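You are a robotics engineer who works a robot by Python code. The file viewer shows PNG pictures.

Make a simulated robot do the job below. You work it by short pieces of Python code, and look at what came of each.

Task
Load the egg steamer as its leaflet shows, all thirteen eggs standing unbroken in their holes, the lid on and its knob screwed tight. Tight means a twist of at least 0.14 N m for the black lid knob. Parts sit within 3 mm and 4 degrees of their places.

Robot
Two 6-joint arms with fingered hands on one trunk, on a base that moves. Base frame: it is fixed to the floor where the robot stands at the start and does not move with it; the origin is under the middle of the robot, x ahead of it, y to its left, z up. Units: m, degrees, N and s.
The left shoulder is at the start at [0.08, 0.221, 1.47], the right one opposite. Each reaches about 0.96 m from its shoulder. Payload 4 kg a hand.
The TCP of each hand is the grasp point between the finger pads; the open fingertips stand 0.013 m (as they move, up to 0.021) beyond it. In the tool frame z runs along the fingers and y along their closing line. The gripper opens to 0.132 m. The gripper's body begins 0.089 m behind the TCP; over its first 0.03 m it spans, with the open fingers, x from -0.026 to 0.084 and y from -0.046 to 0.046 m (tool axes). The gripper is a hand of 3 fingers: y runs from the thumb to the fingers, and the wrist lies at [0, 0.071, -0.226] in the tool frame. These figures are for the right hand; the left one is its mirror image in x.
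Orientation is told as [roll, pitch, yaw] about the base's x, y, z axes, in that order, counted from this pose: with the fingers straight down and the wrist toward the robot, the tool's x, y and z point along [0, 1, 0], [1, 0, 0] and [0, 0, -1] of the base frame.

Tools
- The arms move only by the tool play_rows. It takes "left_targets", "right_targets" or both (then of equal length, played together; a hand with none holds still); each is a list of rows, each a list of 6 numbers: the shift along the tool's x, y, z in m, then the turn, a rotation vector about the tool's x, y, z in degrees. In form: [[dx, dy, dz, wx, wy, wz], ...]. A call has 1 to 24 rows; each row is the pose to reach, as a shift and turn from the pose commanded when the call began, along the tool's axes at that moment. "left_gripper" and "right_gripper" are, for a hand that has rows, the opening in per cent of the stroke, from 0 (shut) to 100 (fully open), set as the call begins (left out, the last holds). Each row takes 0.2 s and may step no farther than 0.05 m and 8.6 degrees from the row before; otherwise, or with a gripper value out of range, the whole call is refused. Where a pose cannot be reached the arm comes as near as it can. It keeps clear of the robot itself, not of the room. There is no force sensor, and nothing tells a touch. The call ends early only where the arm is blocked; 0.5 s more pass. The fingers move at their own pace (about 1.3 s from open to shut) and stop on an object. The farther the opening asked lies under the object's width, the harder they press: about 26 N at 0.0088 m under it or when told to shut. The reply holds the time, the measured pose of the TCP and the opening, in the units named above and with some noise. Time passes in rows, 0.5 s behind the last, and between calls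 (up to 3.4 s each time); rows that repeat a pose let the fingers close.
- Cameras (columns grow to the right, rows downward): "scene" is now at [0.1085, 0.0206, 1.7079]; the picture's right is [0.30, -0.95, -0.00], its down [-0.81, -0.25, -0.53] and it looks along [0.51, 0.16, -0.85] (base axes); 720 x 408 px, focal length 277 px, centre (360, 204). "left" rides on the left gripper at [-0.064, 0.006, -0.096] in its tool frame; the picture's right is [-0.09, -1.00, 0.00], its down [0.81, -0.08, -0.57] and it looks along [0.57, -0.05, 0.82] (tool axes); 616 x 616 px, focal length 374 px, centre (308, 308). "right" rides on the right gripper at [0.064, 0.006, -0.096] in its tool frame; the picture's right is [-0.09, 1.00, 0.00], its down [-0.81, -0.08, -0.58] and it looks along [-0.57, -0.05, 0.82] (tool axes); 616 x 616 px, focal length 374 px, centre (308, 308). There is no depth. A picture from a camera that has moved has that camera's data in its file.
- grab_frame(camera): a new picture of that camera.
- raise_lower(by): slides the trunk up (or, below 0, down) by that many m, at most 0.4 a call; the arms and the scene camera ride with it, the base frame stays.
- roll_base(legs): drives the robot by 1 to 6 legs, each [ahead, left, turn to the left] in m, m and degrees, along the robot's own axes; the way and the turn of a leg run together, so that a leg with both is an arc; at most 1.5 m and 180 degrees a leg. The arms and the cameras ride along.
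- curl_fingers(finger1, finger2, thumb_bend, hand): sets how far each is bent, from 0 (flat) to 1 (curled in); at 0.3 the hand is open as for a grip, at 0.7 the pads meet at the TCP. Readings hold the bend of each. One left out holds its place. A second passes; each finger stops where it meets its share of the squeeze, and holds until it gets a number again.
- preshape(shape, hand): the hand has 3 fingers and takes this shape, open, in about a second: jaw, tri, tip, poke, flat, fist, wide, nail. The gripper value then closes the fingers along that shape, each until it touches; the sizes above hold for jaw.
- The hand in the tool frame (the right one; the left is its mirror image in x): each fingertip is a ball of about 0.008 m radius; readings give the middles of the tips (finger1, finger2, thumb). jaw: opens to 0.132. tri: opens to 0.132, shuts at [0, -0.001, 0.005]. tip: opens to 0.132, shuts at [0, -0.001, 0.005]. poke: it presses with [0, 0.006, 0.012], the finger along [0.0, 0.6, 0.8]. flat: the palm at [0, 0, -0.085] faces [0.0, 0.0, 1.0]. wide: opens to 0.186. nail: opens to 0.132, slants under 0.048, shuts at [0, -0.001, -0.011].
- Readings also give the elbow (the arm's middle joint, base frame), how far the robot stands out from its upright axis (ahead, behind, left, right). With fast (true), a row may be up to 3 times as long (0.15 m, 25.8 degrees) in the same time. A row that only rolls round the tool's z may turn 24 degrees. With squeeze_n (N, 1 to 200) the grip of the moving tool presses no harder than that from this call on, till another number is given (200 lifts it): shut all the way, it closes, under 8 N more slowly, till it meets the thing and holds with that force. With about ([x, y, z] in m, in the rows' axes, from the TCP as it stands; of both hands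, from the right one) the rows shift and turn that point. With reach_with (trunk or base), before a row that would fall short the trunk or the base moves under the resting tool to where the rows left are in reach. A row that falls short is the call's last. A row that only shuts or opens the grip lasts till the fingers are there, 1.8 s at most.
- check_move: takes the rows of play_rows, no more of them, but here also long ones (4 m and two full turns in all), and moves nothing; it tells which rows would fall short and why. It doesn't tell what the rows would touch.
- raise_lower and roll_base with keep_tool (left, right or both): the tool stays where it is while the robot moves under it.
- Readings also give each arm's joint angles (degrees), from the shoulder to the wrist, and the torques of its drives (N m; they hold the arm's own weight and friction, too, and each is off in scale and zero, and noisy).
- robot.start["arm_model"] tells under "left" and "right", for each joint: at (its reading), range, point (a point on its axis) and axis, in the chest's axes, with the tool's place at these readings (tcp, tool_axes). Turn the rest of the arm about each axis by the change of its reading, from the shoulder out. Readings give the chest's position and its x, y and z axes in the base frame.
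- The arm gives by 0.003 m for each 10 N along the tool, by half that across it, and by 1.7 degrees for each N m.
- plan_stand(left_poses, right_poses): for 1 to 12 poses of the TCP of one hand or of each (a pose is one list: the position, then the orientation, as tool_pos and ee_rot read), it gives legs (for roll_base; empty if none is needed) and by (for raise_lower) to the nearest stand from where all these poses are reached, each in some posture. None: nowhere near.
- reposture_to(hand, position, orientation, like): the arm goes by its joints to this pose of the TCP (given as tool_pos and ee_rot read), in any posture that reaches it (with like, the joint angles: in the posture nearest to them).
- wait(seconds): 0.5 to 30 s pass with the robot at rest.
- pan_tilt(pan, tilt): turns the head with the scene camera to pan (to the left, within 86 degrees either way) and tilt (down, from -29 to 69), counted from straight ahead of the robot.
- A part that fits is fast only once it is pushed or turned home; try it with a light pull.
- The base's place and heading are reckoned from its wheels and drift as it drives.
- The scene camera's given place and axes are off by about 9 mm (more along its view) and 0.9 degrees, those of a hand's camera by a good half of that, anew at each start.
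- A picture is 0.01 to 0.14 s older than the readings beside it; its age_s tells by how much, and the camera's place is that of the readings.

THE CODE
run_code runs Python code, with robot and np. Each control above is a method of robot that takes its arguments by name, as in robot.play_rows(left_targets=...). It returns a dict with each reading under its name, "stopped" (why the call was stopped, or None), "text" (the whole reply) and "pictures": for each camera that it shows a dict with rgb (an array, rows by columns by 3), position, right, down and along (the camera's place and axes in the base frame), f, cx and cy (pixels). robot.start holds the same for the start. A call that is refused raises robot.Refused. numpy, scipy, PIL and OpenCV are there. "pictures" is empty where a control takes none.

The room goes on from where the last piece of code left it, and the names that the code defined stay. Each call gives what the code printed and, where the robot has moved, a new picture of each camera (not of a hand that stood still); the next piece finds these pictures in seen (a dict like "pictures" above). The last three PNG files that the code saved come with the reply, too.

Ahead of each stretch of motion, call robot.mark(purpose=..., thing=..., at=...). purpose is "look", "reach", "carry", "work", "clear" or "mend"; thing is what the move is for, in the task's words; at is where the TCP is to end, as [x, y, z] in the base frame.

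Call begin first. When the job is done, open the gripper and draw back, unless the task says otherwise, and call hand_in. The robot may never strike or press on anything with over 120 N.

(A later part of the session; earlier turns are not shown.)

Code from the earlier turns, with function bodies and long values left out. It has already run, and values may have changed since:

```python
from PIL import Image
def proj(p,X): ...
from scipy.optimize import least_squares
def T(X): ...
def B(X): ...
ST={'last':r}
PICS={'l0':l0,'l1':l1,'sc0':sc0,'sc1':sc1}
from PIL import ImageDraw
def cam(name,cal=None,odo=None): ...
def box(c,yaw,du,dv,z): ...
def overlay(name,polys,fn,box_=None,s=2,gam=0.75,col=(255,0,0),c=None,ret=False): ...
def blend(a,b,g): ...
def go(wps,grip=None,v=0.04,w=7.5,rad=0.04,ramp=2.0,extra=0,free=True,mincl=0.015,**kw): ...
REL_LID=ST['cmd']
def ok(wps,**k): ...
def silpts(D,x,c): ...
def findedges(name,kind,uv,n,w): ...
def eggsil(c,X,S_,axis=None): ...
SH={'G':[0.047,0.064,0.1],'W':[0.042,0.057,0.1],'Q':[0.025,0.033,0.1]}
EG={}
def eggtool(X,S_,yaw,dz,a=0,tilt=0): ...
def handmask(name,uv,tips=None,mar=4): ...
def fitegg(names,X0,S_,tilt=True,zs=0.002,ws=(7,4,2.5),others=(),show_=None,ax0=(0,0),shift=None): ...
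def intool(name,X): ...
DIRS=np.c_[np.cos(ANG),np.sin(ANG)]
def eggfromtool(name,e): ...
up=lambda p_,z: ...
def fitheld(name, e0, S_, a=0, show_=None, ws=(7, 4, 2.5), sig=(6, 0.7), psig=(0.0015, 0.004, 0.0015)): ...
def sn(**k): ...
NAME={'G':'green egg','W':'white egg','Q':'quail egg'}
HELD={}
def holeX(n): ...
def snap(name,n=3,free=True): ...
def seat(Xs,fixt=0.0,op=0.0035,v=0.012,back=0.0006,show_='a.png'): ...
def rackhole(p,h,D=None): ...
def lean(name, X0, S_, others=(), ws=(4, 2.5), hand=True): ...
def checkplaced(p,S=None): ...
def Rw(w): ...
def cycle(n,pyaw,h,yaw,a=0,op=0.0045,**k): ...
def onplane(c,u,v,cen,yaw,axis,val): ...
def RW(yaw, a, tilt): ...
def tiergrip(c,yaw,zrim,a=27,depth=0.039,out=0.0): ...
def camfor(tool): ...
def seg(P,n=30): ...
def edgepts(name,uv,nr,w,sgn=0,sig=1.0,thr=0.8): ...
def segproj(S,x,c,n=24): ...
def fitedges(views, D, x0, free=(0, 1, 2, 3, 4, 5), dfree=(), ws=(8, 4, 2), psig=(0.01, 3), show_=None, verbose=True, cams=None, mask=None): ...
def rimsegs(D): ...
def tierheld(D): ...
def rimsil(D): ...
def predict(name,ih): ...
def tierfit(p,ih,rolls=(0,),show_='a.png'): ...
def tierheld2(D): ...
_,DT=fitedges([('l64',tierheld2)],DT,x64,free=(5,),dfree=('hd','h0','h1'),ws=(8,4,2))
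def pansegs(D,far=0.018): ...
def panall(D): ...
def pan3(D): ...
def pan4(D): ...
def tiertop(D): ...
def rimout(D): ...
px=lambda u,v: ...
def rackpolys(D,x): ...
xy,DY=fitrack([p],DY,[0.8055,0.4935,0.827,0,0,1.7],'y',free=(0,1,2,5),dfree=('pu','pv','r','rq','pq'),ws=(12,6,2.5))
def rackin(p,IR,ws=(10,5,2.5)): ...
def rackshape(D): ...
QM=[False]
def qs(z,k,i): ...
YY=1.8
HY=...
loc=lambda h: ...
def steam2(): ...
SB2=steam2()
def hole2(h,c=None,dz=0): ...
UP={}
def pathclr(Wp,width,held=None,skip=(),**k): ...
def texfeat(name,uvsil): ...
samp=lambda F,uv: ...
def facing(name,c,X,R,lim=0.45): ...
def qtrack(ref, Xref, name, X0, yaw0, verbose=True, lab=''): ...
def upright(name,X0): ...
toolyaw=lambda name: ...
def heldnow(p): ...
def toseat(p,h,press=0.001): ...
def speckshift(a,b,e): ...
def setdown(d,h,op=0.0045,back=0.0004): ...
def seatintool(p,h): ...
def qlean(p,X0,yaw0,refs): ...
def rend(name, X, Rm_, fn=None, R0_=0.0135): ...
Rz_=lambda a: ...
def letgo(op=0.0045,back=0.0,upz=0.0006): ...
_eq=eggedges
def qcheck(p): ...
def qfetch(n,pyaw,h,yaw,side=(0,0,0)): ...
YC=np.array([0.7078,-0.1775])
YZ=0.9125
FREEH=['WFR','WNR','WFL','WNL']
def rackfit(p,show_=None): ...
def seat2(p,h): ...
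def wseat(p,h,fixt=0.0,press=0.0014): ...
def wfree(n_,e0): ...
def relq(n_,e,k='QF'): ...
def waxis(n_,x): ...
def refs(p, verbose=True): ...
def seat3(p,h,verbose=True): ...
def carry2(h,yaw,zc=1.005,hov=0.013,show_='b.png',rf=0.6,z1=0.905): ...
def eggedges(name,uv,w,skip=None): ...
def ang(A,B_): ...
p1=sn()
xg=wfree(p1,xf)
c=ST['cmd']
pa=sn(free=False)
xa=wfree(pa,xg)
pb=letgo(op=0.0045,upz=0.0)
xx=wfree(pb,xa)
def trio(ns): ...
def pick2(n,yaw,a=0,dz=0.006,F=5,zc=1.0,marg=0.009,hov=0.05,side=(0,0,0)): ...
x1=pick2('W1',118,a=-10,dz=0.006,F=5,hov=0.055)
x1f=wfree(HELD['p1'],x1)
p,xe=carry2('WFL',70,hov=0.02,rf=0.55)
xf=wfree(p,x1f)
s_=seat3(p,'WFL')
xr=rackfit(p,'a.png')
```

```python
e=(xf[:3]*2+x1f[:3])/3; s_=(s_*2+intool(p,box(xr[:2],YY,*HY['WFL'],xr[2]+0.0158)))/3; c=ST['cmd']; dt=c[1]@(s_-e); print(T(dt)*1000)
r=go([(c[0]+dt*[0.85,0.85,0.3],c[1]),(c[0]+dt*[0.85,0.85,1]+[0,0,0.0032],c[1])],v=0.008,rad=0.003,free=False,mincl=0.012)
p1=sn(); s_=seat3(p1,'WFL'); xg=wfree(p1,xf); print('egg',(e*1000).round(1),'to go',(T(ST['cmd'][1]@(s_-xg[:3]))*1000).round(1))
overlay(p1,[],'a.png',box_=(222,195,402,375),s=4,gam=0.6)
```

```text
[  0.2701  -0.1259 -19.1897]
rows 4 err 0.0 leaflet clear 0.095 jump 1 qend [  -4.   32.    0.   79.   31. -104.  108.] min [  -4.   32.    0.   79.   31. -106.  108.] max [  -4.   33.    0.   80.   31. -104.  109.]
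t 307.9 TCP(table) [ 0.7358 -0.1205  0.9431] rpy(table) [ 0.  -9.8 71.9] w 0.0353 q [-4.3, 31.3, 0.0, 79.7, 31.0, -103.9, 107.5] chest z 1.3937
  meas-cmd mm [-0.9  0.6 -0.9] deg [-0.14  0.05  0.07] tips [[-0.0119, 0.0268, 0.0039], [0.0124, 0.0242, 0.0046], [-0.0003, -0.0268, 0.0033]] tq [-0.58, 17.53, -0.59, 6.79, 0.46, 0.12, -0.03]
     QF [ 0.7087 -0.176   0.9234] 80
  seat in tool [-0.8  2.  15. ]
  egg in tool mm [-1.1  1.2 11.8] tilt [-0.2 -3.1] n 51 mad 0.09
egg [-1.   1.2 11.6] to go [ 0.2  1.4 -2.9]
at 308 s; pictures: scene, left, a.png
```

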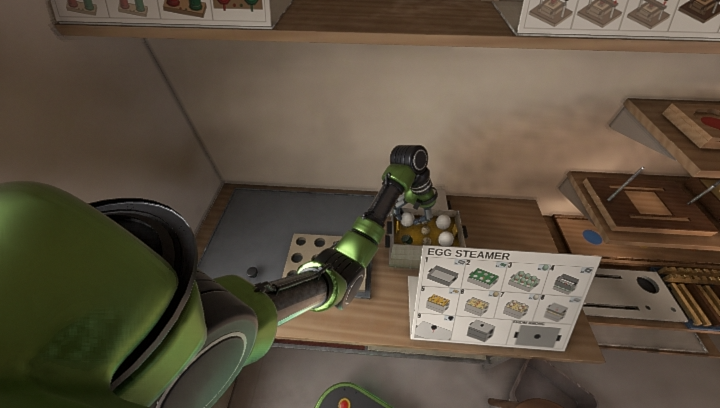

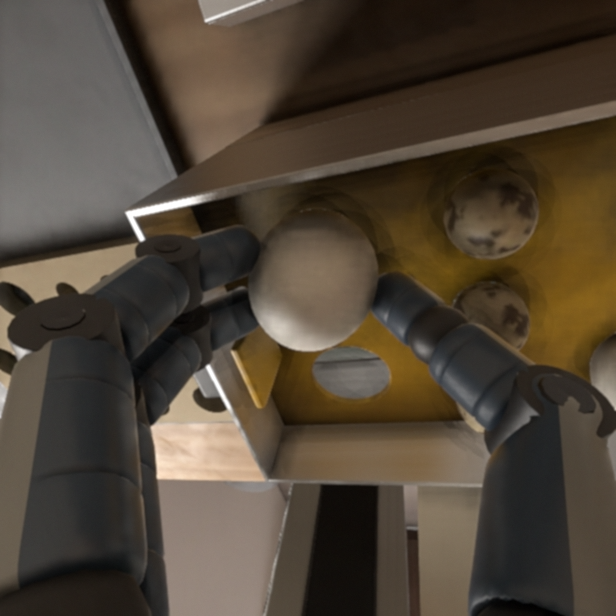

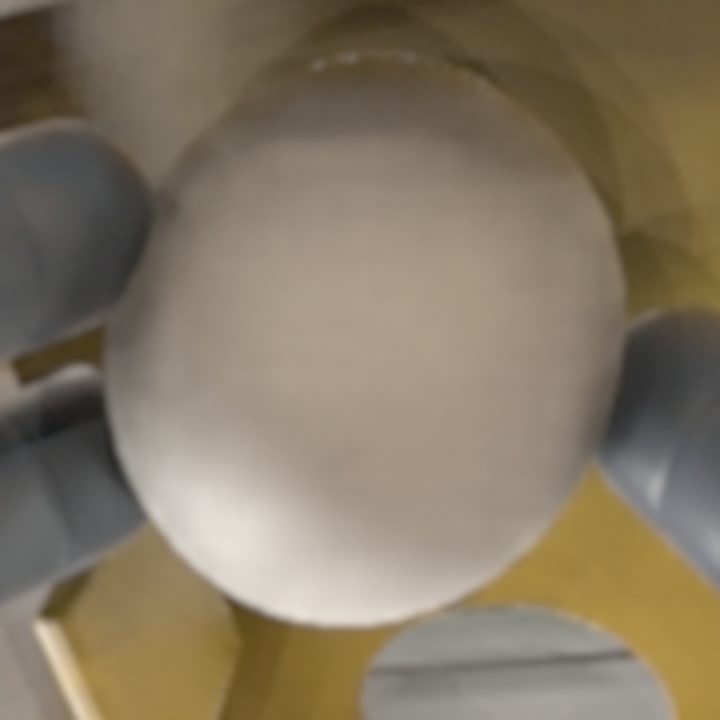

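```python
def joint(p,h,qz=0.0098,show_=None):
    c=cam(p); x=np.r_[YC,YZ]; held=eggsil(c,eggfromtool(p,HELD['e']),SH['W'])[1]; hid=lambda uv:((uv@DIRS.T)<held+3).all(1)|handmask(p,uv)
    ks=[k for k in UP if k!=h and (hole2(k)-c['position'])@c['along']>0.06]
    pos=lambda k,y: box(y[:2],YY,*HY[k],y[2]+qz+(0 if k[0]=='Q' else 0.0061))
    for w in (7,4,2.5,2):
        uv,nr=silpts(DY,[*x,0,0,YY-90],c); e,g=findedges(p,'y',uv,nr,w); g&=~hid(uv); E=[]
        for k in ks:
            QM[0]=k[0]=='Q'; u_=eggsil(c,pos(k,x),SH[k[0]])[0]; hh,gg=_eq(p,u_,w); gg&=~hid(u_)
            for j in ks:
                if j!=k and np.linalg.norm(pos(j,x)-c['position'])<np.linalg.norm(pos(k,x)-c['position']): gg&=~((u_@DIRS.T)<eggsil(c,pos(j,x),SH[j[0]])[1]+3).all(1)
            E.append((hh,gg))
        def f(y,split=False):
            rr=[((silpts(DY,[*y[:3],0,0,YY-90],c)[0]-e)*nr).sum(1)[g]+y[3]]+[(eggsil(c,pos(k,y),SH[k[0]])[1]-hh)[gg]+y[4+i] for i,(k,(hh,gg)) in enumerate(zip(ks,E))]
            return rr if split else np.r_[np.concatenate(rr),y[3:]/0.25]
        s=least_squares(f,np.r_[x,np.zeros(1+len(ks))],x_scale=[.001]*3+[0.5]*(1+len(ks)),loss='cauchy',f_scale=max(w/4,0.6),max_nfev=10); x=s.x[:3]
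    QM[0]=False; si=intool(p,box(x[:2],YY,*HY[h],x[2]+qz+0.0061))
    print('  joint',x.round(4),'bias',s.x[3:].round(1),dict(zip(['holes']+ks,[(len(r_),round(float(np.median(abs(r_))),2) if len(r_) else 0) for r_ in f(s.x,True)])),'seat in tool',(si*1000).round(1)); return si
joint(p,'WFL'); s_=joint(p1,'WFL'); print('to go',(T(ST['cmd'][1]@(s_-xg[:3]))*1000).round(1))
# test on the two eggs that stood centred after release
FH=list(FREEH); U0=dict(UP); E0=HELD['e'].copy()
FREEH[:]=['WNR','WFL','WNL']; UP.pop('WNR'); HELD['e']=np.array([0,0.0017,0.012]); joint('l117','WFR'); joint('l120','WFR'); print('   eggs were [0 1.7 12.1], [-0.4 1 12.8]')
FREEH[:]=FH; UP.update(U0); HELD['e']=np.array([0.001,0.0019,0.0104]); joint('l127','WNR'); print('   egg was [1 1.9 10.4]'); HELD['e']=E0
```

```text
joint [ 0.7081 -0.1775  0.9128] bias [-0.9  0.2  0.   0.  -0.7 -0.9] {'holes': (25, 0.33), 'QF': (71, 0.28), 'QM': (56, 0.56), 'QN': (0, 0), 'WFR': (20, 0.43), 'WNR': (32, 0.39)} seat in tool [-1.2 -2.  31.1]
  joint [ 0.7081 -0.1764  0.9123] bias [-0.9  0.4  0.9  0.   0.  -0.7] {'holes': (23, 0.37), 'QF': (77, 0.14), 'QM': (42, 0.46), 'QN': (0, 0), 'WFR': (0, 0), 'WNR': (20, 0.5)} seat in tool [-0.5  1.5 16. ]
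to go [-0.3  1.2 -4.1]
  joint [ 0.7071 -0.1764  0.9122] bias [-1.3  0.5 -0.2 -0.8] {'holes': (14, 0.27), 'QF': (91, 0.28), 'QM': (50, 0.28), 'QN': (7, 0.37)} seat in tool [-0.2  2.2 12.9]
  joint [ 0.7077 -0.1766  0.9114] bias [-1.2  0.4 -0.3 -0.1] {'holes': (14, 0.36), 'QF': (85, 0.19), 'QM': (47, 0.32), 'QN': (6, 0.7)} seat in tool [-0.5  1.3 13.4]
   eggs were [0 1.7 12.1], [-0.4 1 12.8]
  joint [ 0.7091 -0.1765  0.9105] bias [ 0.   0.1 -0.1 -0.   1. ] {'holes': (3, 0.91), 'QF': (45, 0.35), 'QM': (32, 0.64), 'QN': (6, 0.33), 'WFR': (43, 0.27)} seat in tool [ 0.8  2.8 12.5]
   egg was [1 1.9 10.4]
at 308 s; pictures: none, as the robot has not moved
```

```python
c=ST['cmd']; lat=c[1]@np.array([0.00095,0.0004,0]); lat[2]=0
r=go([(c[0]+lat-[0,0,0.001],c[1]),(c[0]+lat-[0,0,0.0044],c[1])],v=0.003,rad=0.0005,free=False,ramp=1.2,mincl=0.012)
pa=sn(free=False); xa=wfree(pa,xg); sa=joint(pa,'WFL'); print('off',((sa-[-0.00015,0.0005,0.0008]-xa[:3])*1000).round(1)); trio((p1,pa))
```

```text
rows 3 err 0.0 leaflet clear 0.094 jump 1 qend [  -4.   32.    0.   79.   31. -104.  107.] min [  -4.   32.    0.   79.   31. -104.  107.] max [  -4.   32.    0.   79.   31. -104.  108.]
t 308.9 TCP(table) [ 0.7366 -0.1201  0.9399] rpy(table) [-0.1 -9.8 72. ] w 0.0358 q [-4.2, 31.0, 0.0, 79.6, 30.9, -103.5, 107.3] chest z 1.3938
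  meas-cmd mm [0.6 0.3 0.3] deg [-0.17 -0.05  0.16] tips [[-0.013, 0.0251, 0.0049], [0.0124, 0.0242, 0.0046], [-0.0003, -0.0268, 0.0033]] tq [-0.59, 17.17, -0.39, 6.07, 0.47, 0.2, -0.1]
  egg in tool mm [-1.   0.9 11.7] tilt [-1.5 -2. ] n 45 mad 0.14
  joint [ 0.7085 -0.1768  0.9118] bias [-0.7  0.6  1.   0.   0.  -1.4] {'holes': (24, 0.42), 'QF': (78, 0.17), 'QM': (41, 0.37), 'QN': (0, 0), 'WFR': (0, 0), 'WNR': (14, 0.44)} seat in tool [-1.5  1.2 12.1]
off [-0.4 -0.2 -0.4]
at 309 s; pictures: scene, left, a.png
```

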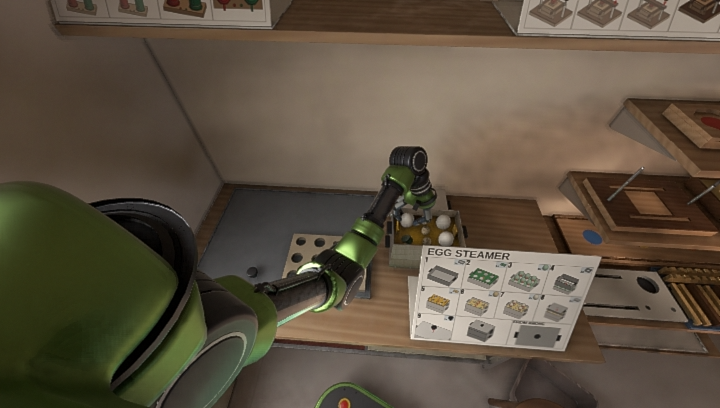

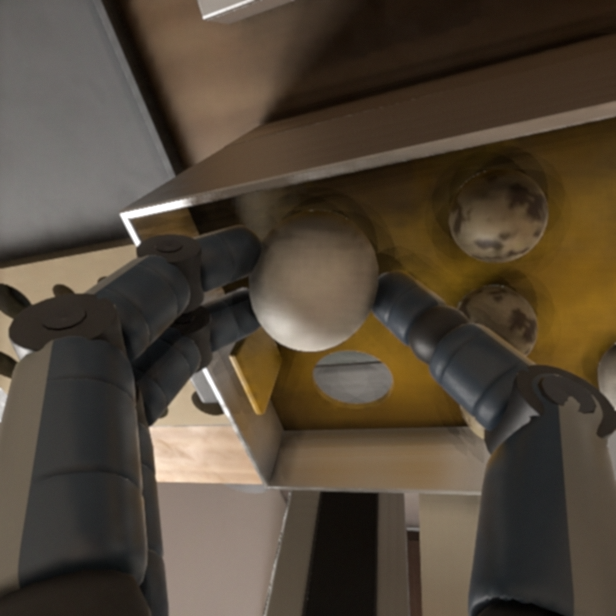

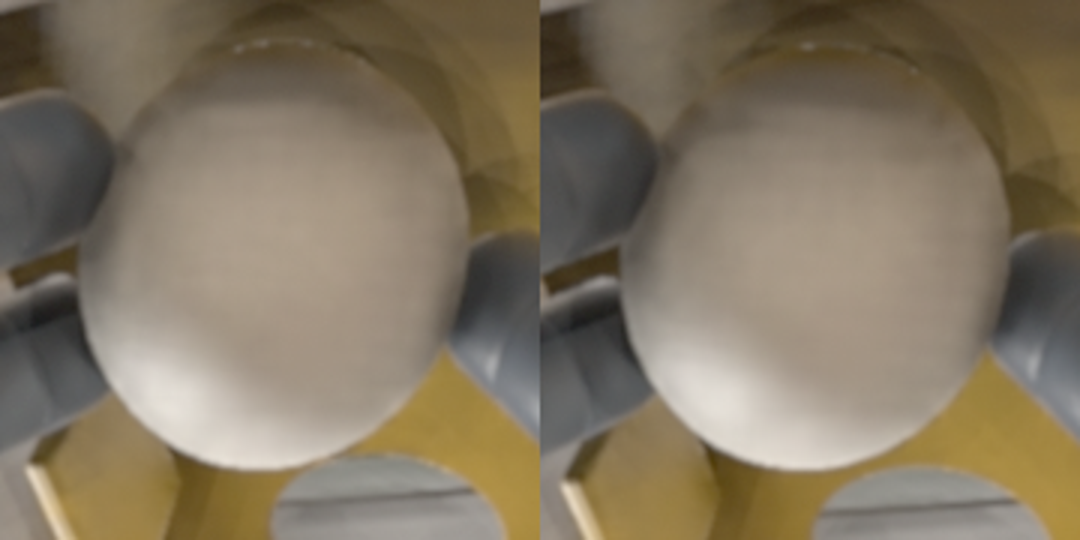

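```python
pb=letgo(op=0.0045,upz=0.0); xx=wfree(pb,xa); print('lean toward u,v',waxis(pb,xx),PICS[pb]['tips']); sa=joint(pb,'WFL'); trio((pa,pb))
```

```text
rows 2 err 0.0 leaflet clear 0.094 jump 1 qend [  -4.   32.    0.   79.   31. -104.  107.] min [  -4.   32.    0.   79.   31. -104.  107.] max [  -4.   32.    0.   79.   31. -104.  107.]
t 310.1 TCP(table) [ 0.7364 -0.1201  0.9396] rpy(table) [-0.1 -9.8 71.9] w 0.0443 q [-4.2, 30.9, 0.0, 79.6, 30.9, -103.5, 107.2] chest z 1.3937
  meas-cmd mm [0.5 0.2 0. ] deg [-0.17 -0.05  0.06] tips [[-0.0124, 0.0301, 0.0047], [0.0124, 0.029, 0.0053], [-0.0005, -0.0312, 0.0041]] tq [-0.66, 17.44, -0.42, 6.42, 0.37, 0.08, -0.02]
  egg in tool mm [-1.2  1.5 11.3] tilt [-1.1 -0.9] n 68 mad 0.11
lean toward u,v [ 0.1 -0.8] [[-0.0124, 0.0301, 0.0047], [0.0124, 0.029, 0.0053], [-0.0005, -0.0312, 0.0041]]
  joint [ 0.7084 -0.1769  0.912 ] bias [-1.   0.5  1.2  0.   0.  -1. ] {'holes': (26, 0.49), 'QF': (79, 0.2), 'QM': (34, 0.46), 'QN': (0, 0), 'WFR': (0, 0), 'WNR': (16, 0.37)} seat in tool [-1.5  1.4 11.9]
at 310 s; pictures: scene, left, a.png
```

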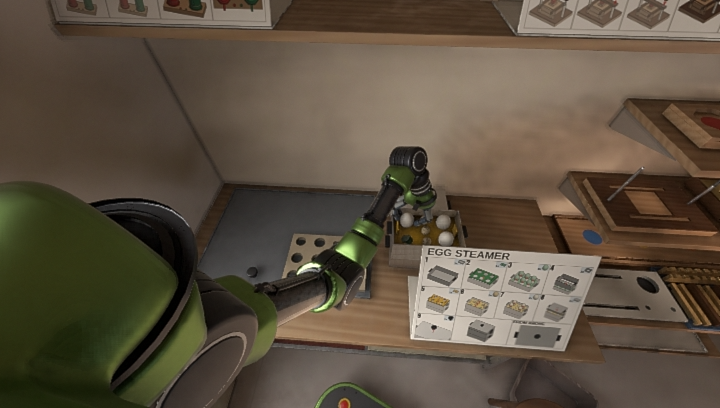

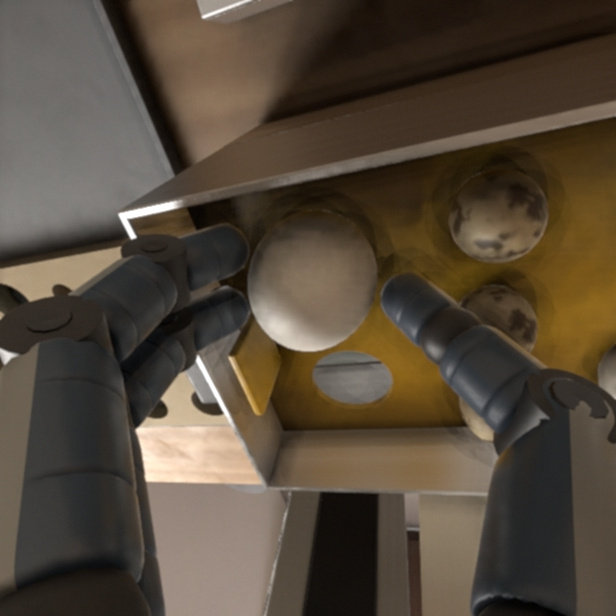

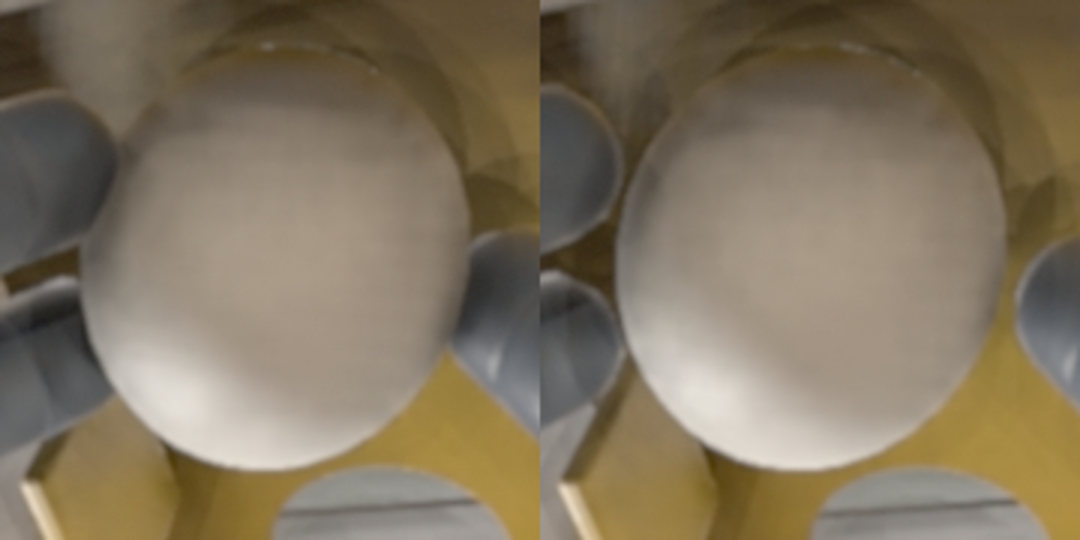

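```python
UP['WFL']=hole2('WFL'); FREEH.remove('WFL'); HELD['h']='WFL'
x1=pick2('W3',120,a=-10,dz=0.006,F=5,hov=0.055); x1f=wfree(HELD['p1'],x1); x0f=wfree(HELD['p0'],HELD['x0'])
p,xe=carry2('WNL',110,hov=0.02,rf=0.5); xf=wfree(p,x1f); print('lean',waxis(p,xf)); s_=joint(p,'WNL')
def wcheck(p):
    QM[0]=False; c=cam(p)
    for k in UP:
        if k[0]!='W': continue
        X_=hole2(k); dd=(X_-c['position'])@c['along']; uv=proj(c,X_)
        if dd<0.06 or min(uv)<30 or max(uv)>586: continue
        oth=[(hole2(j),SH[j[0]]) for j in UP if j!=k]+([(eggfromtool(p,HELD['e']),SH['W'])] if HELD.get('p')==p else [])
        z=lean(p,X_,SH['W'],oth,ws=(6,3,2))
        if z: print('   ',k,'lean',z[0][3].round(1),'+-',z[1].round(1),'about',z[2][:2].round(2),'view',z[4].round(0),'n',z[3],'off',((z[0][:3]-X_)*1000).round(1))
wcheck(p)
```

```text
path clear mm {'steamer': 4.8, 'QF': 14.2, 'QM': 11.0}
rows 13 err 0.0 leaflet clear 0.096 jump 8 qend [  28.   -8.    0.  126.   28. -103.  124.] min [  -4.   -8.    0.   80.   26. -111.  108.] max [  28.   33.    0.  128.   32. -103.  138.]
t 313.7 TCP(table) [0.5617 0.16   0.905 ] rpy(table) [ -0.1 -10.  119.9] w 0.0445 q [27.7, -8.3, 0.0, 125.6, 27.9, -102.3, 123.9] chest z 1.3939
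  meas-cmd mm [ 0.8 -2.  -1.6] deg [ 0.05 -0.09 -0.12] tips [[-0.0124, 0.0301, 0.0047], [0.0121, 0.03, 0.0055], [0.0005, -0.0326, 0.0035]] tq [-0.86, 5.59, -0.37, 6.09, 0.35, 0.15, -0.02]
  egg [0.5601 0.1661 0.8403] tilt [-0. -0.] sd [0.1 0.  0.2] [0. 0.] n 92 mad 0.13
rows 5 err 0.0 leaflet clear 0.24 jump 3 qend [ 28. -10.   0. 119.  27. -95. 120.] min [  27.  -10.    0.  119.   27. -102.  120.] max [ 28.  -8.   0. 125.  28. -95. 124.]
t 315.2 TCP(table) [0.5615 0.163  0.8531] rpy(table) [ -0.1 -10.  119.9] w 0.0485 q [28.1, -10.6, 0.0, 118.5, 27.4, -94.1, 119.1] chest z 1.3939
  meas-cmd mm [ 0.5 -0.3  0.8] deg [ 0.05 -0.09 -0.12] tips [[-0.0123, 0.0318, 0.0053], [0.0122, 0.0321, 0.0048], [0.0003, -0.033, 0.004]] tq [-0.46, 4.32, -0.43, 6.09, 0.43, 0.21, -0.03]
  egg in tool mm [ 0.5  0.9 12.7] tilt [ 1.2 -2.3] n 88 mad 0.13
rows 4 err 0.0 leaflet clear 0.244 jump 1 qend [ 27. -10.   0. 119.  27. -95. 120.] min [ 27. -10.   0. 119.  27. -95. 120.] max [ 27. -10.   0. 119.  27. -95. 120.]
t 316.9 TCP(table) [0.5618 0.1636 0.8516] rpy(table) [ -0.1  -9.9 119.9] w 0.0352 q [28.1, -10.8, 0.0, 118.6, 27.4, -94.0, 119.1] chest z 1.3939
  meas-cmd mm [ 1.2  1.2 -0.9] deg [-0.05 -0.11 -0.09] tips [[-0.012, 0.0247, 0.0046], [0.012, 0.0248, 0.0059], [-0.0005, -0.027, 0.0044]] tq [-1.33, 3.71, -0.39, 6.43, 0.28, -0.02, 0.06]
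  egg in tool mm [-0.2  1.1 12.3] tilt [ 1.5 -2.6] n 62 mad 0.14
  width 0.0352 expected 0.0362
  egg in tool mm [-0.1  1.1 12.6] tilt [ 0.6 -3.8] n 49 mad 0.09
  egg in tool mm [ 0.5  0.9 12.8] tilt [ 1.  -3.1] n 78 mad 0.09
  path clear mm {'steamer': 10.4, 'QM': 24.2, 'QN': 22.8, 'WFL': 22.9}
rows 14 err 0.0 leaflet clear 0.062 jump 6 qend [ -9.  23.   0.  97.  18. -95. 148.] min [  -9.  -10.    0.   97.   18. -110.  121.] max [ 27.  24.   0. 127.  27. -95. 150.]
t 320.5 TCP(table) [ 0.6748 -0.1215  0.9598] rpy(table) [ -0.1  -9.8 112.2] w 0.0335 q [-8.7, 21.4, 0.0, 98.5, 17.8, -94.6, 148.1] chest z 1.3945
  meas-cmd mm [-0.   1.7 -1.1] deg [-0.15 -0.17  0.38] tips [[-0.012, 0.0247, 0.0046], [0.0123, 0.0256, 0.0054], [-0.0002, -0.0259, 0.0038]] tq [-0.37, 14.71, -0.52, 6.45, 0.35, 0.26, -0.09]
  egg in tool mm [-0.2  1.8 12.2] tilt [  3.2 -11.6] n 54 mad 0.09
  tilt since pick [ 2.  -9.3] width 0.0335
  egg in tool mm [-0.9  1.5 12.5] tilt [ 1.3 -1.5] n 43 mad 0.16
lean [-0.9  1.4]
  joint [ 0.7085 -0.1776  0.9119] bias [ 0.  -0.   0.6  0.  -0.  -0.1  0.6] {'holes': (12, 0.27), 'QF': (46, 0.21), 'QM': (85, 0.27), 'QN': (3, 0.11), 'WFR': (0, 0), 'WNR': (24, 0.75), 'WFL': (76, 0.11)} seat in tool [ 0.1 -3.5 32. ]
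    WFL lean -1.0 +- 1.4 about [-0.16 -0.99] view 7.0 n 76 off [ 0.6  0.  -0.1]
at 320 s; pictures: scene, left, b.png
```

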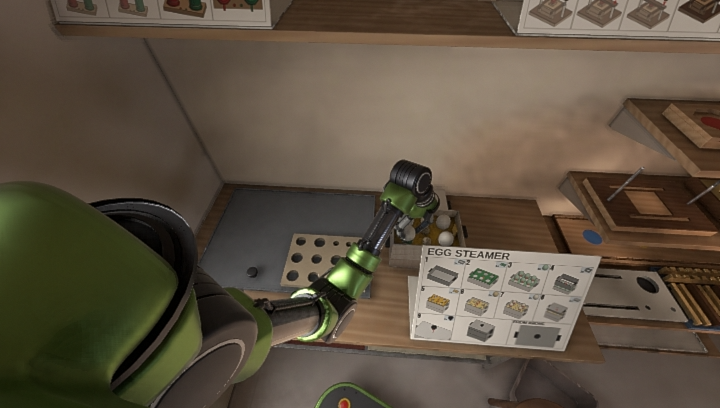

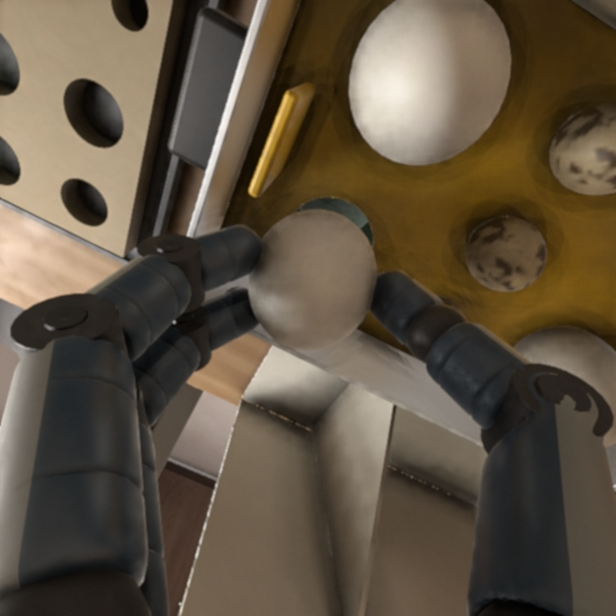

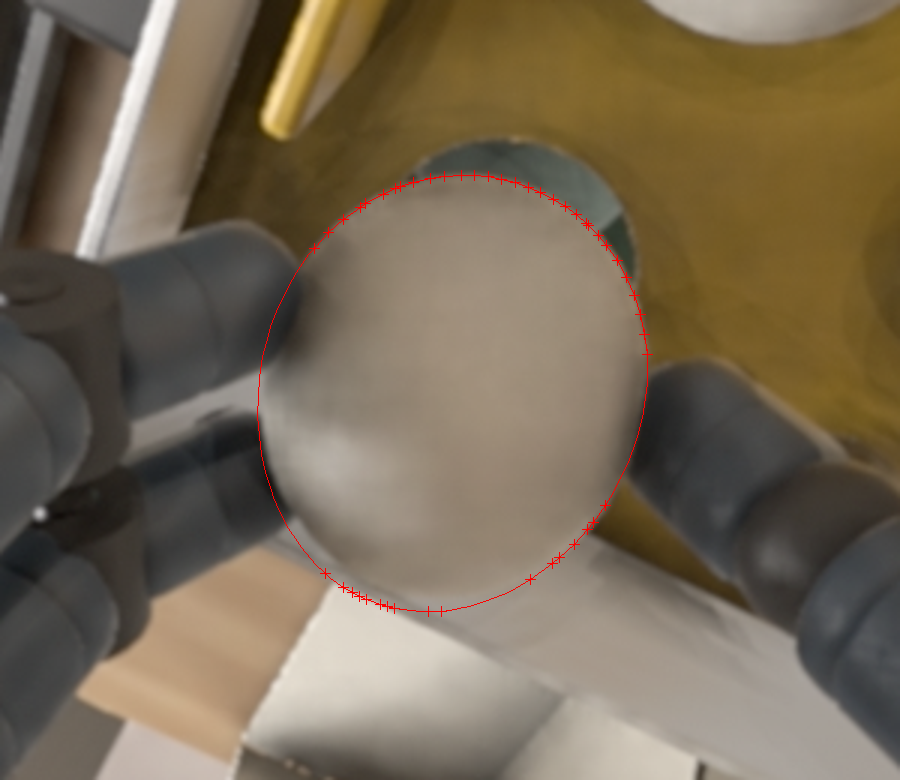

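```python
BIAS=np.array([-0.0002,0.0003,0.0007]); e=np.array([-0.0005,0.0014,0.0125]); c=ST['cmd']; dt=c[1]@(s_-BIAS-e); print(T(dt)*1000)
r=go([(c[0]+dt*[0.8,0.8,0.3],c[1]),(c[0]+dt*[0.8,0.8,1]+[0,0,0.0032],c[1])],v=0.008,rad=0.003,free=False,mincl=0.012)
p1=sn(); s_=joint(p1,'WNL'); xg=wfree(p1,np.r_[e,0,0]); print('to go',(T(ST['cmd'][1]@(s_-BIAS-xg[:3]))*1000).round(1),((s_-BIAS-xg[:3])*1000).round(1))
overlay(p1,[],'a.png',box_=(222,195,402,375),s=4,gam=0.6)
```

```text
[ -0.0708  -2.0613 -19.4251]
rows 5 err 0.0 leaflet clear 0.061 jump 1 qend [ -9.  21.   0.  96.  18. -93. 148.] min [ -9.  21.   0.  96.  18. -95. 148.] max [ -9.  22.   0.  98.  18. -93. 148.]
t 321.8 TCP(table) [ 0.6755 -0.124   0.944 ] rpy(table) [ -0.1  -9.8 112.2] w 0.0335 q [-8.9, 20.7, 0.0, 96.8, 17.6, -92.2, 147.5] chest z 1.3945
  meas-cmd mm [ 0.7  0.4 -0.4] deg [-0.11 -0.12  0.29] tips [[-0.012, 0.0247, 0.0046], [0.0123, 0.0256, 0.0054], [-0.0002, -0.0259, 0.0038]] tq [-0.3, 14.69, -0.36, 6.29, 0.33, 0.36, -0.09]
  joint [ 0.7077 -0.1772  0.9113] bias [-0.  -0.   0.8  0.   0.   0.   1. ] {'holes': (0, 0), 'QF': (41, 0.49), 'QM': (85, 0.2), 'QN': (1, 1.48), 'WFR': (0, 0), 'WNR': (6, 0.38), 'WFL': (70, 0.11)} seat in tool [-0.2  1.1 17.3]
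  egg in tool mm [-0.9  1.4 12.3] tilt [-1.3 -2.7] n 48 mad 0.14
to go [-0.9 -0.2 -4.3] [ 0.9 -0.6  4.3]
at 322 s; pictures: scene, left, a.png
```

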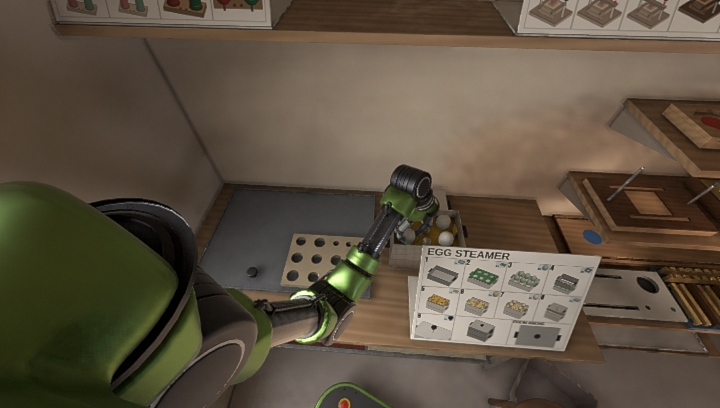

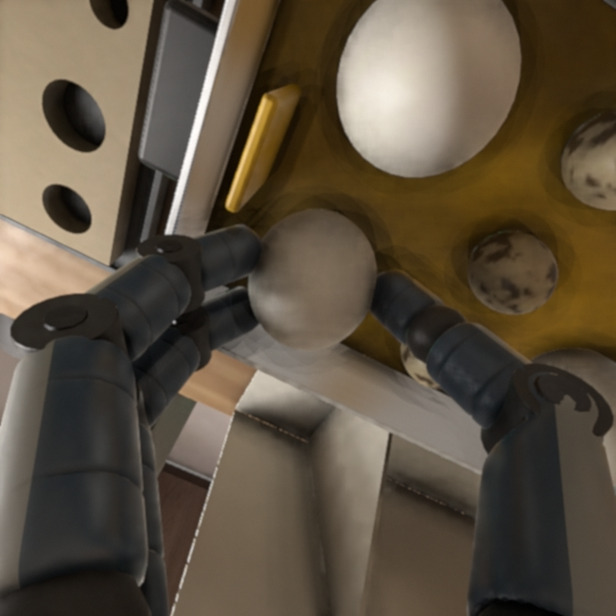

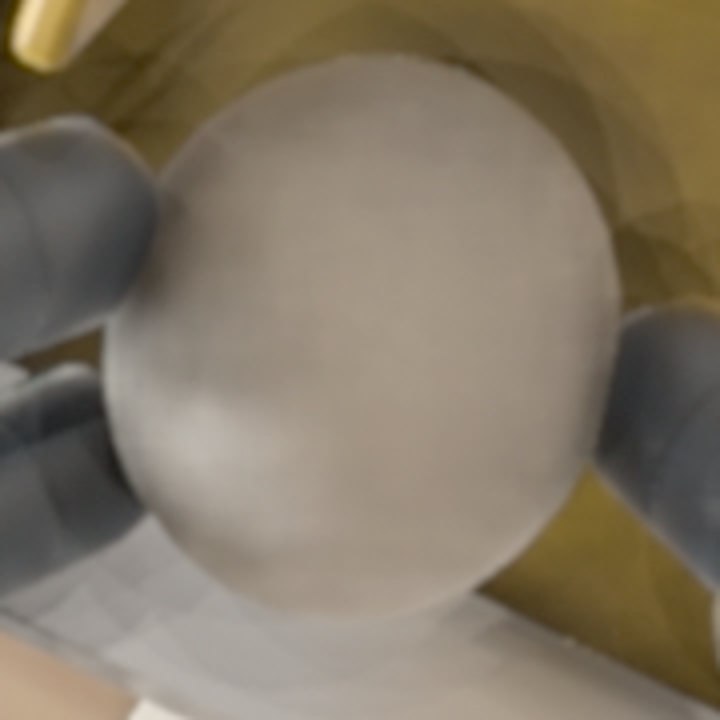

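```python
c=ST['cmd']; lat=c[1]@np.array([0.00135,0.0001,0]); lat[2]=0
r=go([(c[0]+lat-[0,0,0.001],c[1]),(c[0]+lat-[0,0,0.0049],c[1])],v=0.003,rad=0.0005,free=False,ramp=1.2,mincl=0.012)
pa=sn(free=False); xa=wfree(pa,xg); sa=joint(pa,'WNL'); print('off',((sa-BIAS-xa[:3])*1000).round(1)); trio((p1,pa))
```

```text
rows 4 err 0.0 leaflet clear 0.059 jump 1 qend [ -9.  21.   0.  96.  18. -92. 148.] min [ -9.  21.   0.  96.  18. -93. 148.] max [ -9.  21.   0.  96.  18. -92. 148.]
t 322.9 TCP(table) [ 0.6737 -0.1233  0.94  ] rpy(table) [ -0.1  -9.8 112.2] w 0.0337 q [-9.1, 20.3, 0.0, 96.6, 17.5, -91.6, 147.5] chest z 1.3946
  meas-cmd mm [0.2 1.6 0.5] deg [-0.11 -0.12  0.29] tips [[-0.012, 0.0247, 0.0046], [0.0114, 0.0238, 0.0051], [-0.0002, -0.0259, 0.0038]] tq [-1.89, 13.24, -0.46, 5.33, 0.59, 0.31, 0.06]
  egg in tool mm [-0.7  1.4 12.1] tilt [-2.2 -1. ] n 44 mad 0.13
  joint [ 0.7072 -0.1777  0.9115] bias [-0.  -0.2  0.8  1.2  0.   0.1  1.2] {'holes': (0, 0), 'QF': (38, 0.45), 'QM': (76, 0.4), 'QN': (9, 0.14), 'WFR': (0, 0), 'WNR': (10, 0.71), 'WFL': (53, 0.2)} seat in tool [-1.7  1.5 13.2]
off [-0.7 -0.2  0.3]
at 323 s; pictures: scene, left, a.png
```

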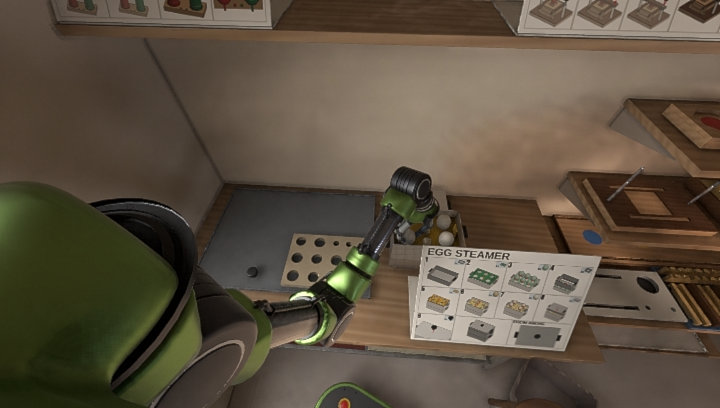

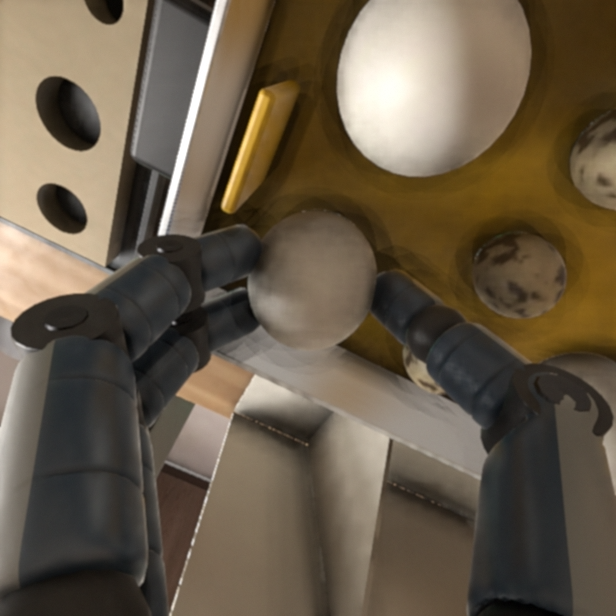

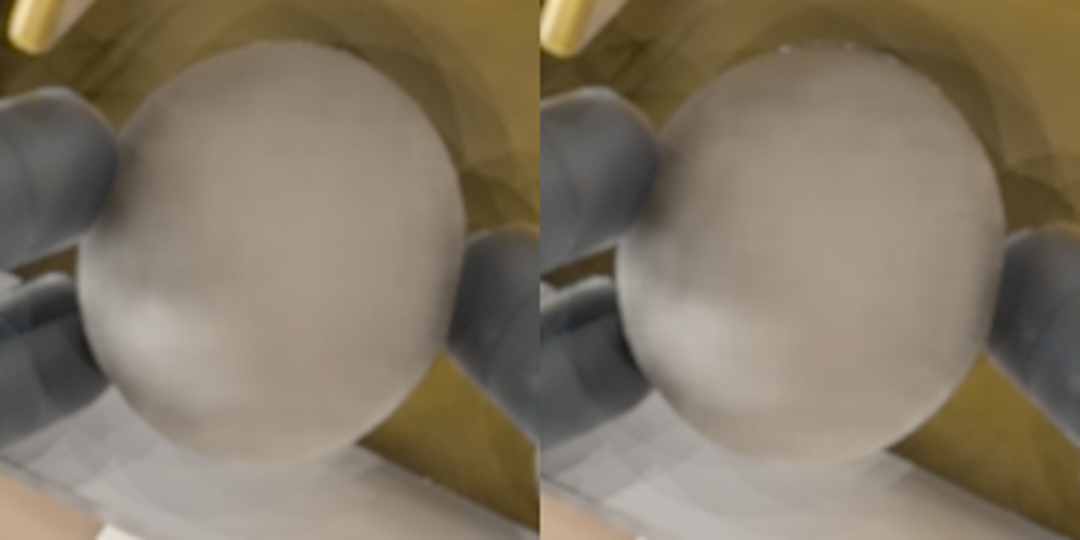

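```python
pb=letgo(op=0.0045,upz=0.0); xx=wfree(pb,xa); print(waxis(pb,xx))
```

```text
rows 2 err 0.0 leaflet clear 0.059 jump 1 qend [ -9.  21.   0.  96.  17. -92. 148.] min [ -9.  21.   0.  96.  17. -92. 148.] max [ -9.  21.   0.  96.  17. -92. 148.]
t 324.1 TCP(table) [ 0.6743 -0.1252  0.9399] rpy(table) [ -0.1  -9.8 112.2] w 0.0435 q [-9.1, 20.2, 0.0, 96.6, 17.5, -91.5, 147.5] chest z 1.3945
  meas-cmd mm [ 0.8 -0.3  0.4] deg [-0.11 -0.12  0.29] tips [[-0.0128, 0.0304, 0.006], [0.0111, 0.0285, 0.0048], [0.0004, -0.0305, 0.0041]] tq [-0.51, 14.49, -0.51, 6.51, 0.24, 0.28, -0.03]
  egg in tool mm [-1.6  2.1 11.2] tilt [-1.6  0.5] n 64 mad 0.17
[ 2.  -0.6]
at 324 s; pictures: scene, left
```

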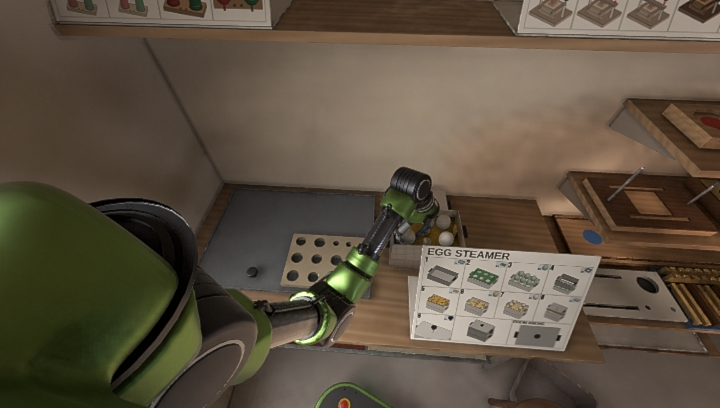

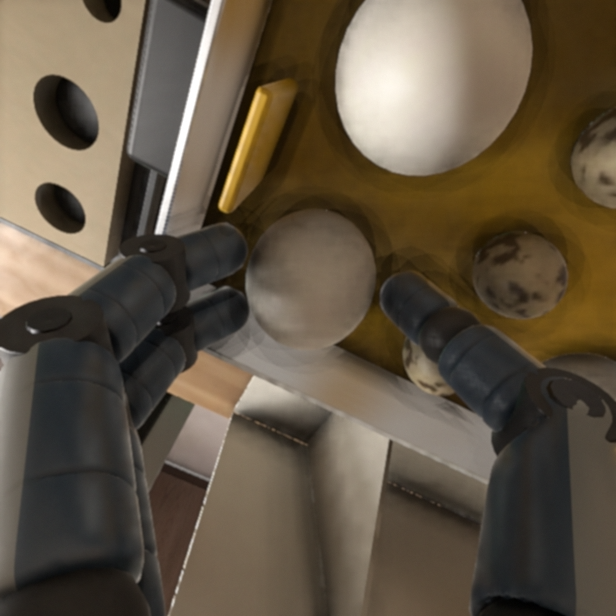

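```python
UP['WNL']=hole2('WNL'); 
if 'WNL' in FREEH: FREEH.remove('WNL')
HELD['h']='WNL'; HELD['p']=None
c=ST['cmd']
robot.mark(purpose='clear',thing='white egg',at=list(map(float,c[0]+[0,0,0.075])))
r=go([(c[0]+[0,0,0.075],c[1])],free=False,v=0.02,mincl=0.012)
p=sn(); print(p); wcheck(p)
```

```text
rows 6 err 0.0 leaflet clear 0.06 jump 3 qend [  -9.   26.    0.  102.   18. -102.  151.] min [  -9.   21.    0.   96.   18. -102.  148.] max [ -9.  26.   0. 102.  18. -93. 151.]
t 325.8 TCP(table) [ 0.6726 -0.125   1.0154] rpy(table) [ -0.1  -9.8 112.2] w 0.0438 q [-9.1, 25.2, 0.0, 102.7, 17.9, -102.0, 150.9] chest z 1.3945
  meas-cmd mm [-0.9 -0.1  0.9] deg [-0.11 -0.12  0.29] tips [[-0.0128, 0.0304, 0.006], [0.0117, 0.0299, 0.0054], [0.0004, -0.0305, 0.0041]] tq [-0.59, 16.05, -0.58, 5.75, 0.25, 0.19, 0.0]
l142
    WNR lean 0.7 +- 0.8 about [-0.43 -0.91] view 38.0 n 69 off [ 0.5 -0.2  1.1]
    WFL lean -0.5 +- 2.0 about [-0.05 -1.  ] view 4.0 n 84 off [-0.1 -0.5 -0.8]
    WNL lean -0.8 +- 0.9 about [-0.98 -0.2 ] view 20.0 n 96 off [-0.7 -1.  -1.1]
at 326 s; pictures: scene, left
```

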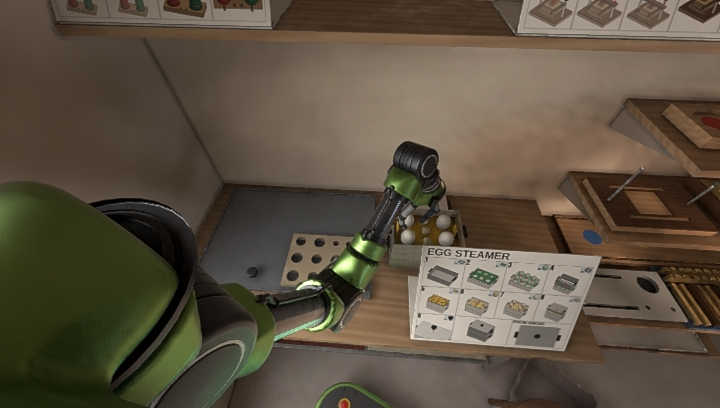

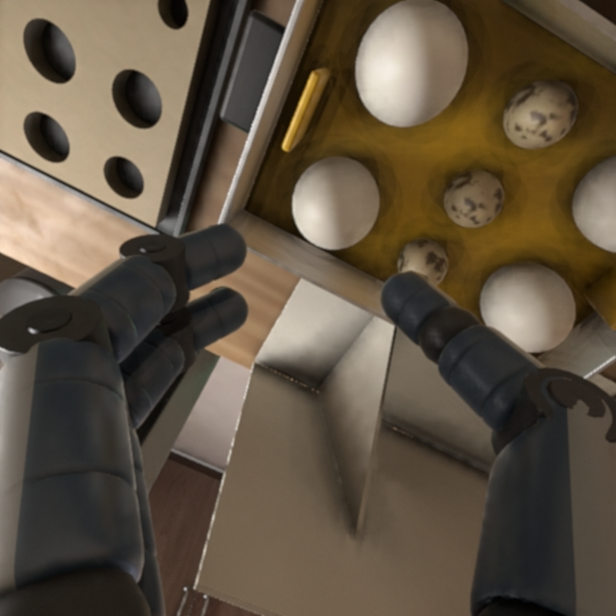

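```python
print(SB2, DT); print(T(REL_LID[0]), REL_LID[1]); print(list(PICS.keys())[:40])
```

```text
[(array([-0.0702,  0.    ,  0.891 ]), array([0.0016, 0.108 , 0.05  ])), (array([ 0.    , -0.1062,  0.891 ]), array([0.072 , 0.0016, 0.05  ])), (array([ 0.    , -0.0897,  0.9234]), array([0.0157, 0.0017, 0.02  ])), (array([0.0702, 0.    , 0.891 ]), array([0.0016, 0.108 , 0.05  ])), (array([0.    , 0.1062, 0.891 ]), array([0.072 , 0.0016, 0.05  ])), (array([0.    , 0.0897, 0.9234]), array([0.0157, 0.0017, 0.02  ])), (array([0.    , 0.    , 0.9024]), array([0.07, 0.1 , 0.01]))] {'W': np.float64(0.14349835273446637), 'L': np.float64(0.21309790121075814), 't': np.float64(0.004003721228160167), 'H': np.float64(0.08441916200037784), 'sp': np.float64(0.0032542252517659817), 'Hs': 0.091, 'hw': 0.022, 'hd': np.float64(0.018459861728614538), 'h0': np.float64(0.010305856008939738), 'h1': np.float64(0.018346034460338397)}
[ 0.8636 -0.1738  0.8439] [[-0.0109 -0.9627  0.2702]
 [-0.8296 -0.1422 -0.5399]
 [ 0.5582 -0.23   -0.7972]]
['l0', 'l1', 'sc0', 'sc1', 'sc2', 'l2', 'sc3', 'l3', 'l4', 'scA', 'l5', 'l6', 'l7', 'l8', 'l9', 'l10', 'l11', 'l12', 'l13', 'l14', 'l15', 'l16', 'l17', 'scB', 'l18', 'l19', 'l20', 'l21', 'l22', 'l23', 'l24', 'l25', 'l26', 'l27', 'l28', 'l29', 'l30', 'l31', 'l32', 'l33']
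at 326 s; pictures: none, as the robot has not moved
```

```python
for n in ['l%d'%i for i in range(0,19)]:
    p=PICS[n]; 
    if 'tool' in p: print(n, T(p['tool'][0]).round(4), p.get('tips'))
ims=[Image.fromarray(PICS[n]['rgb'].astype(np.uint8)).resize((308,308)) for n in ['l%d'%i for i in range(3,19)]]
W_=Image.new('RGB',(308*4,308*4))
for i,im in enumerate(ims):
    ImageDraw.Draw(im).text((4,4),'l%d'%(i+3),fill=(255,255,0)); W_.paste(im,((i%4)*308,(i//4)*308))
W_.save('m.png')
```

```text
l0 [0.7497 0.129  0.9388] None
l1 [0.659  0.2013 1.0316] None
l2 [0.772  0.0088 1.0305] None
l3 [ 0.706  -0.1091  0.9851] None
l4 [ 0.7075 -0.1804  0.8763] None
l5 [ 0.7062 -0.1809  0.8728] None
l6 [ 0.7034 -0.1815  0.9052] None
l7 [ 0.7043 -0.0865  0.9821] None
l8 [ 0.6889 -0.0217  1.0108] None
l9 [ 0.6889 -0.0217  1.0108] None
l10 [ 0.6715 -0.1781  0.8937] None
l11 [ 0.6729 -0.1789  0.8956] None
l12 [ 0.6728 -0.1789  0.9006] None
l13 [ 0.6732 -0.1788  0.9315] None
l14 [ 0.8645 -0.175   0.9309] None
l15 [ 0.8643 -0.1749  0.8423] None
l16 [ 0.8643 -0.1746  0.8434] None
l17 [ 0.7468 -0.076   0.9863] None
l18 [0.7147 0.3507 0.9392] None
at 326 s; pictures: m.png
```

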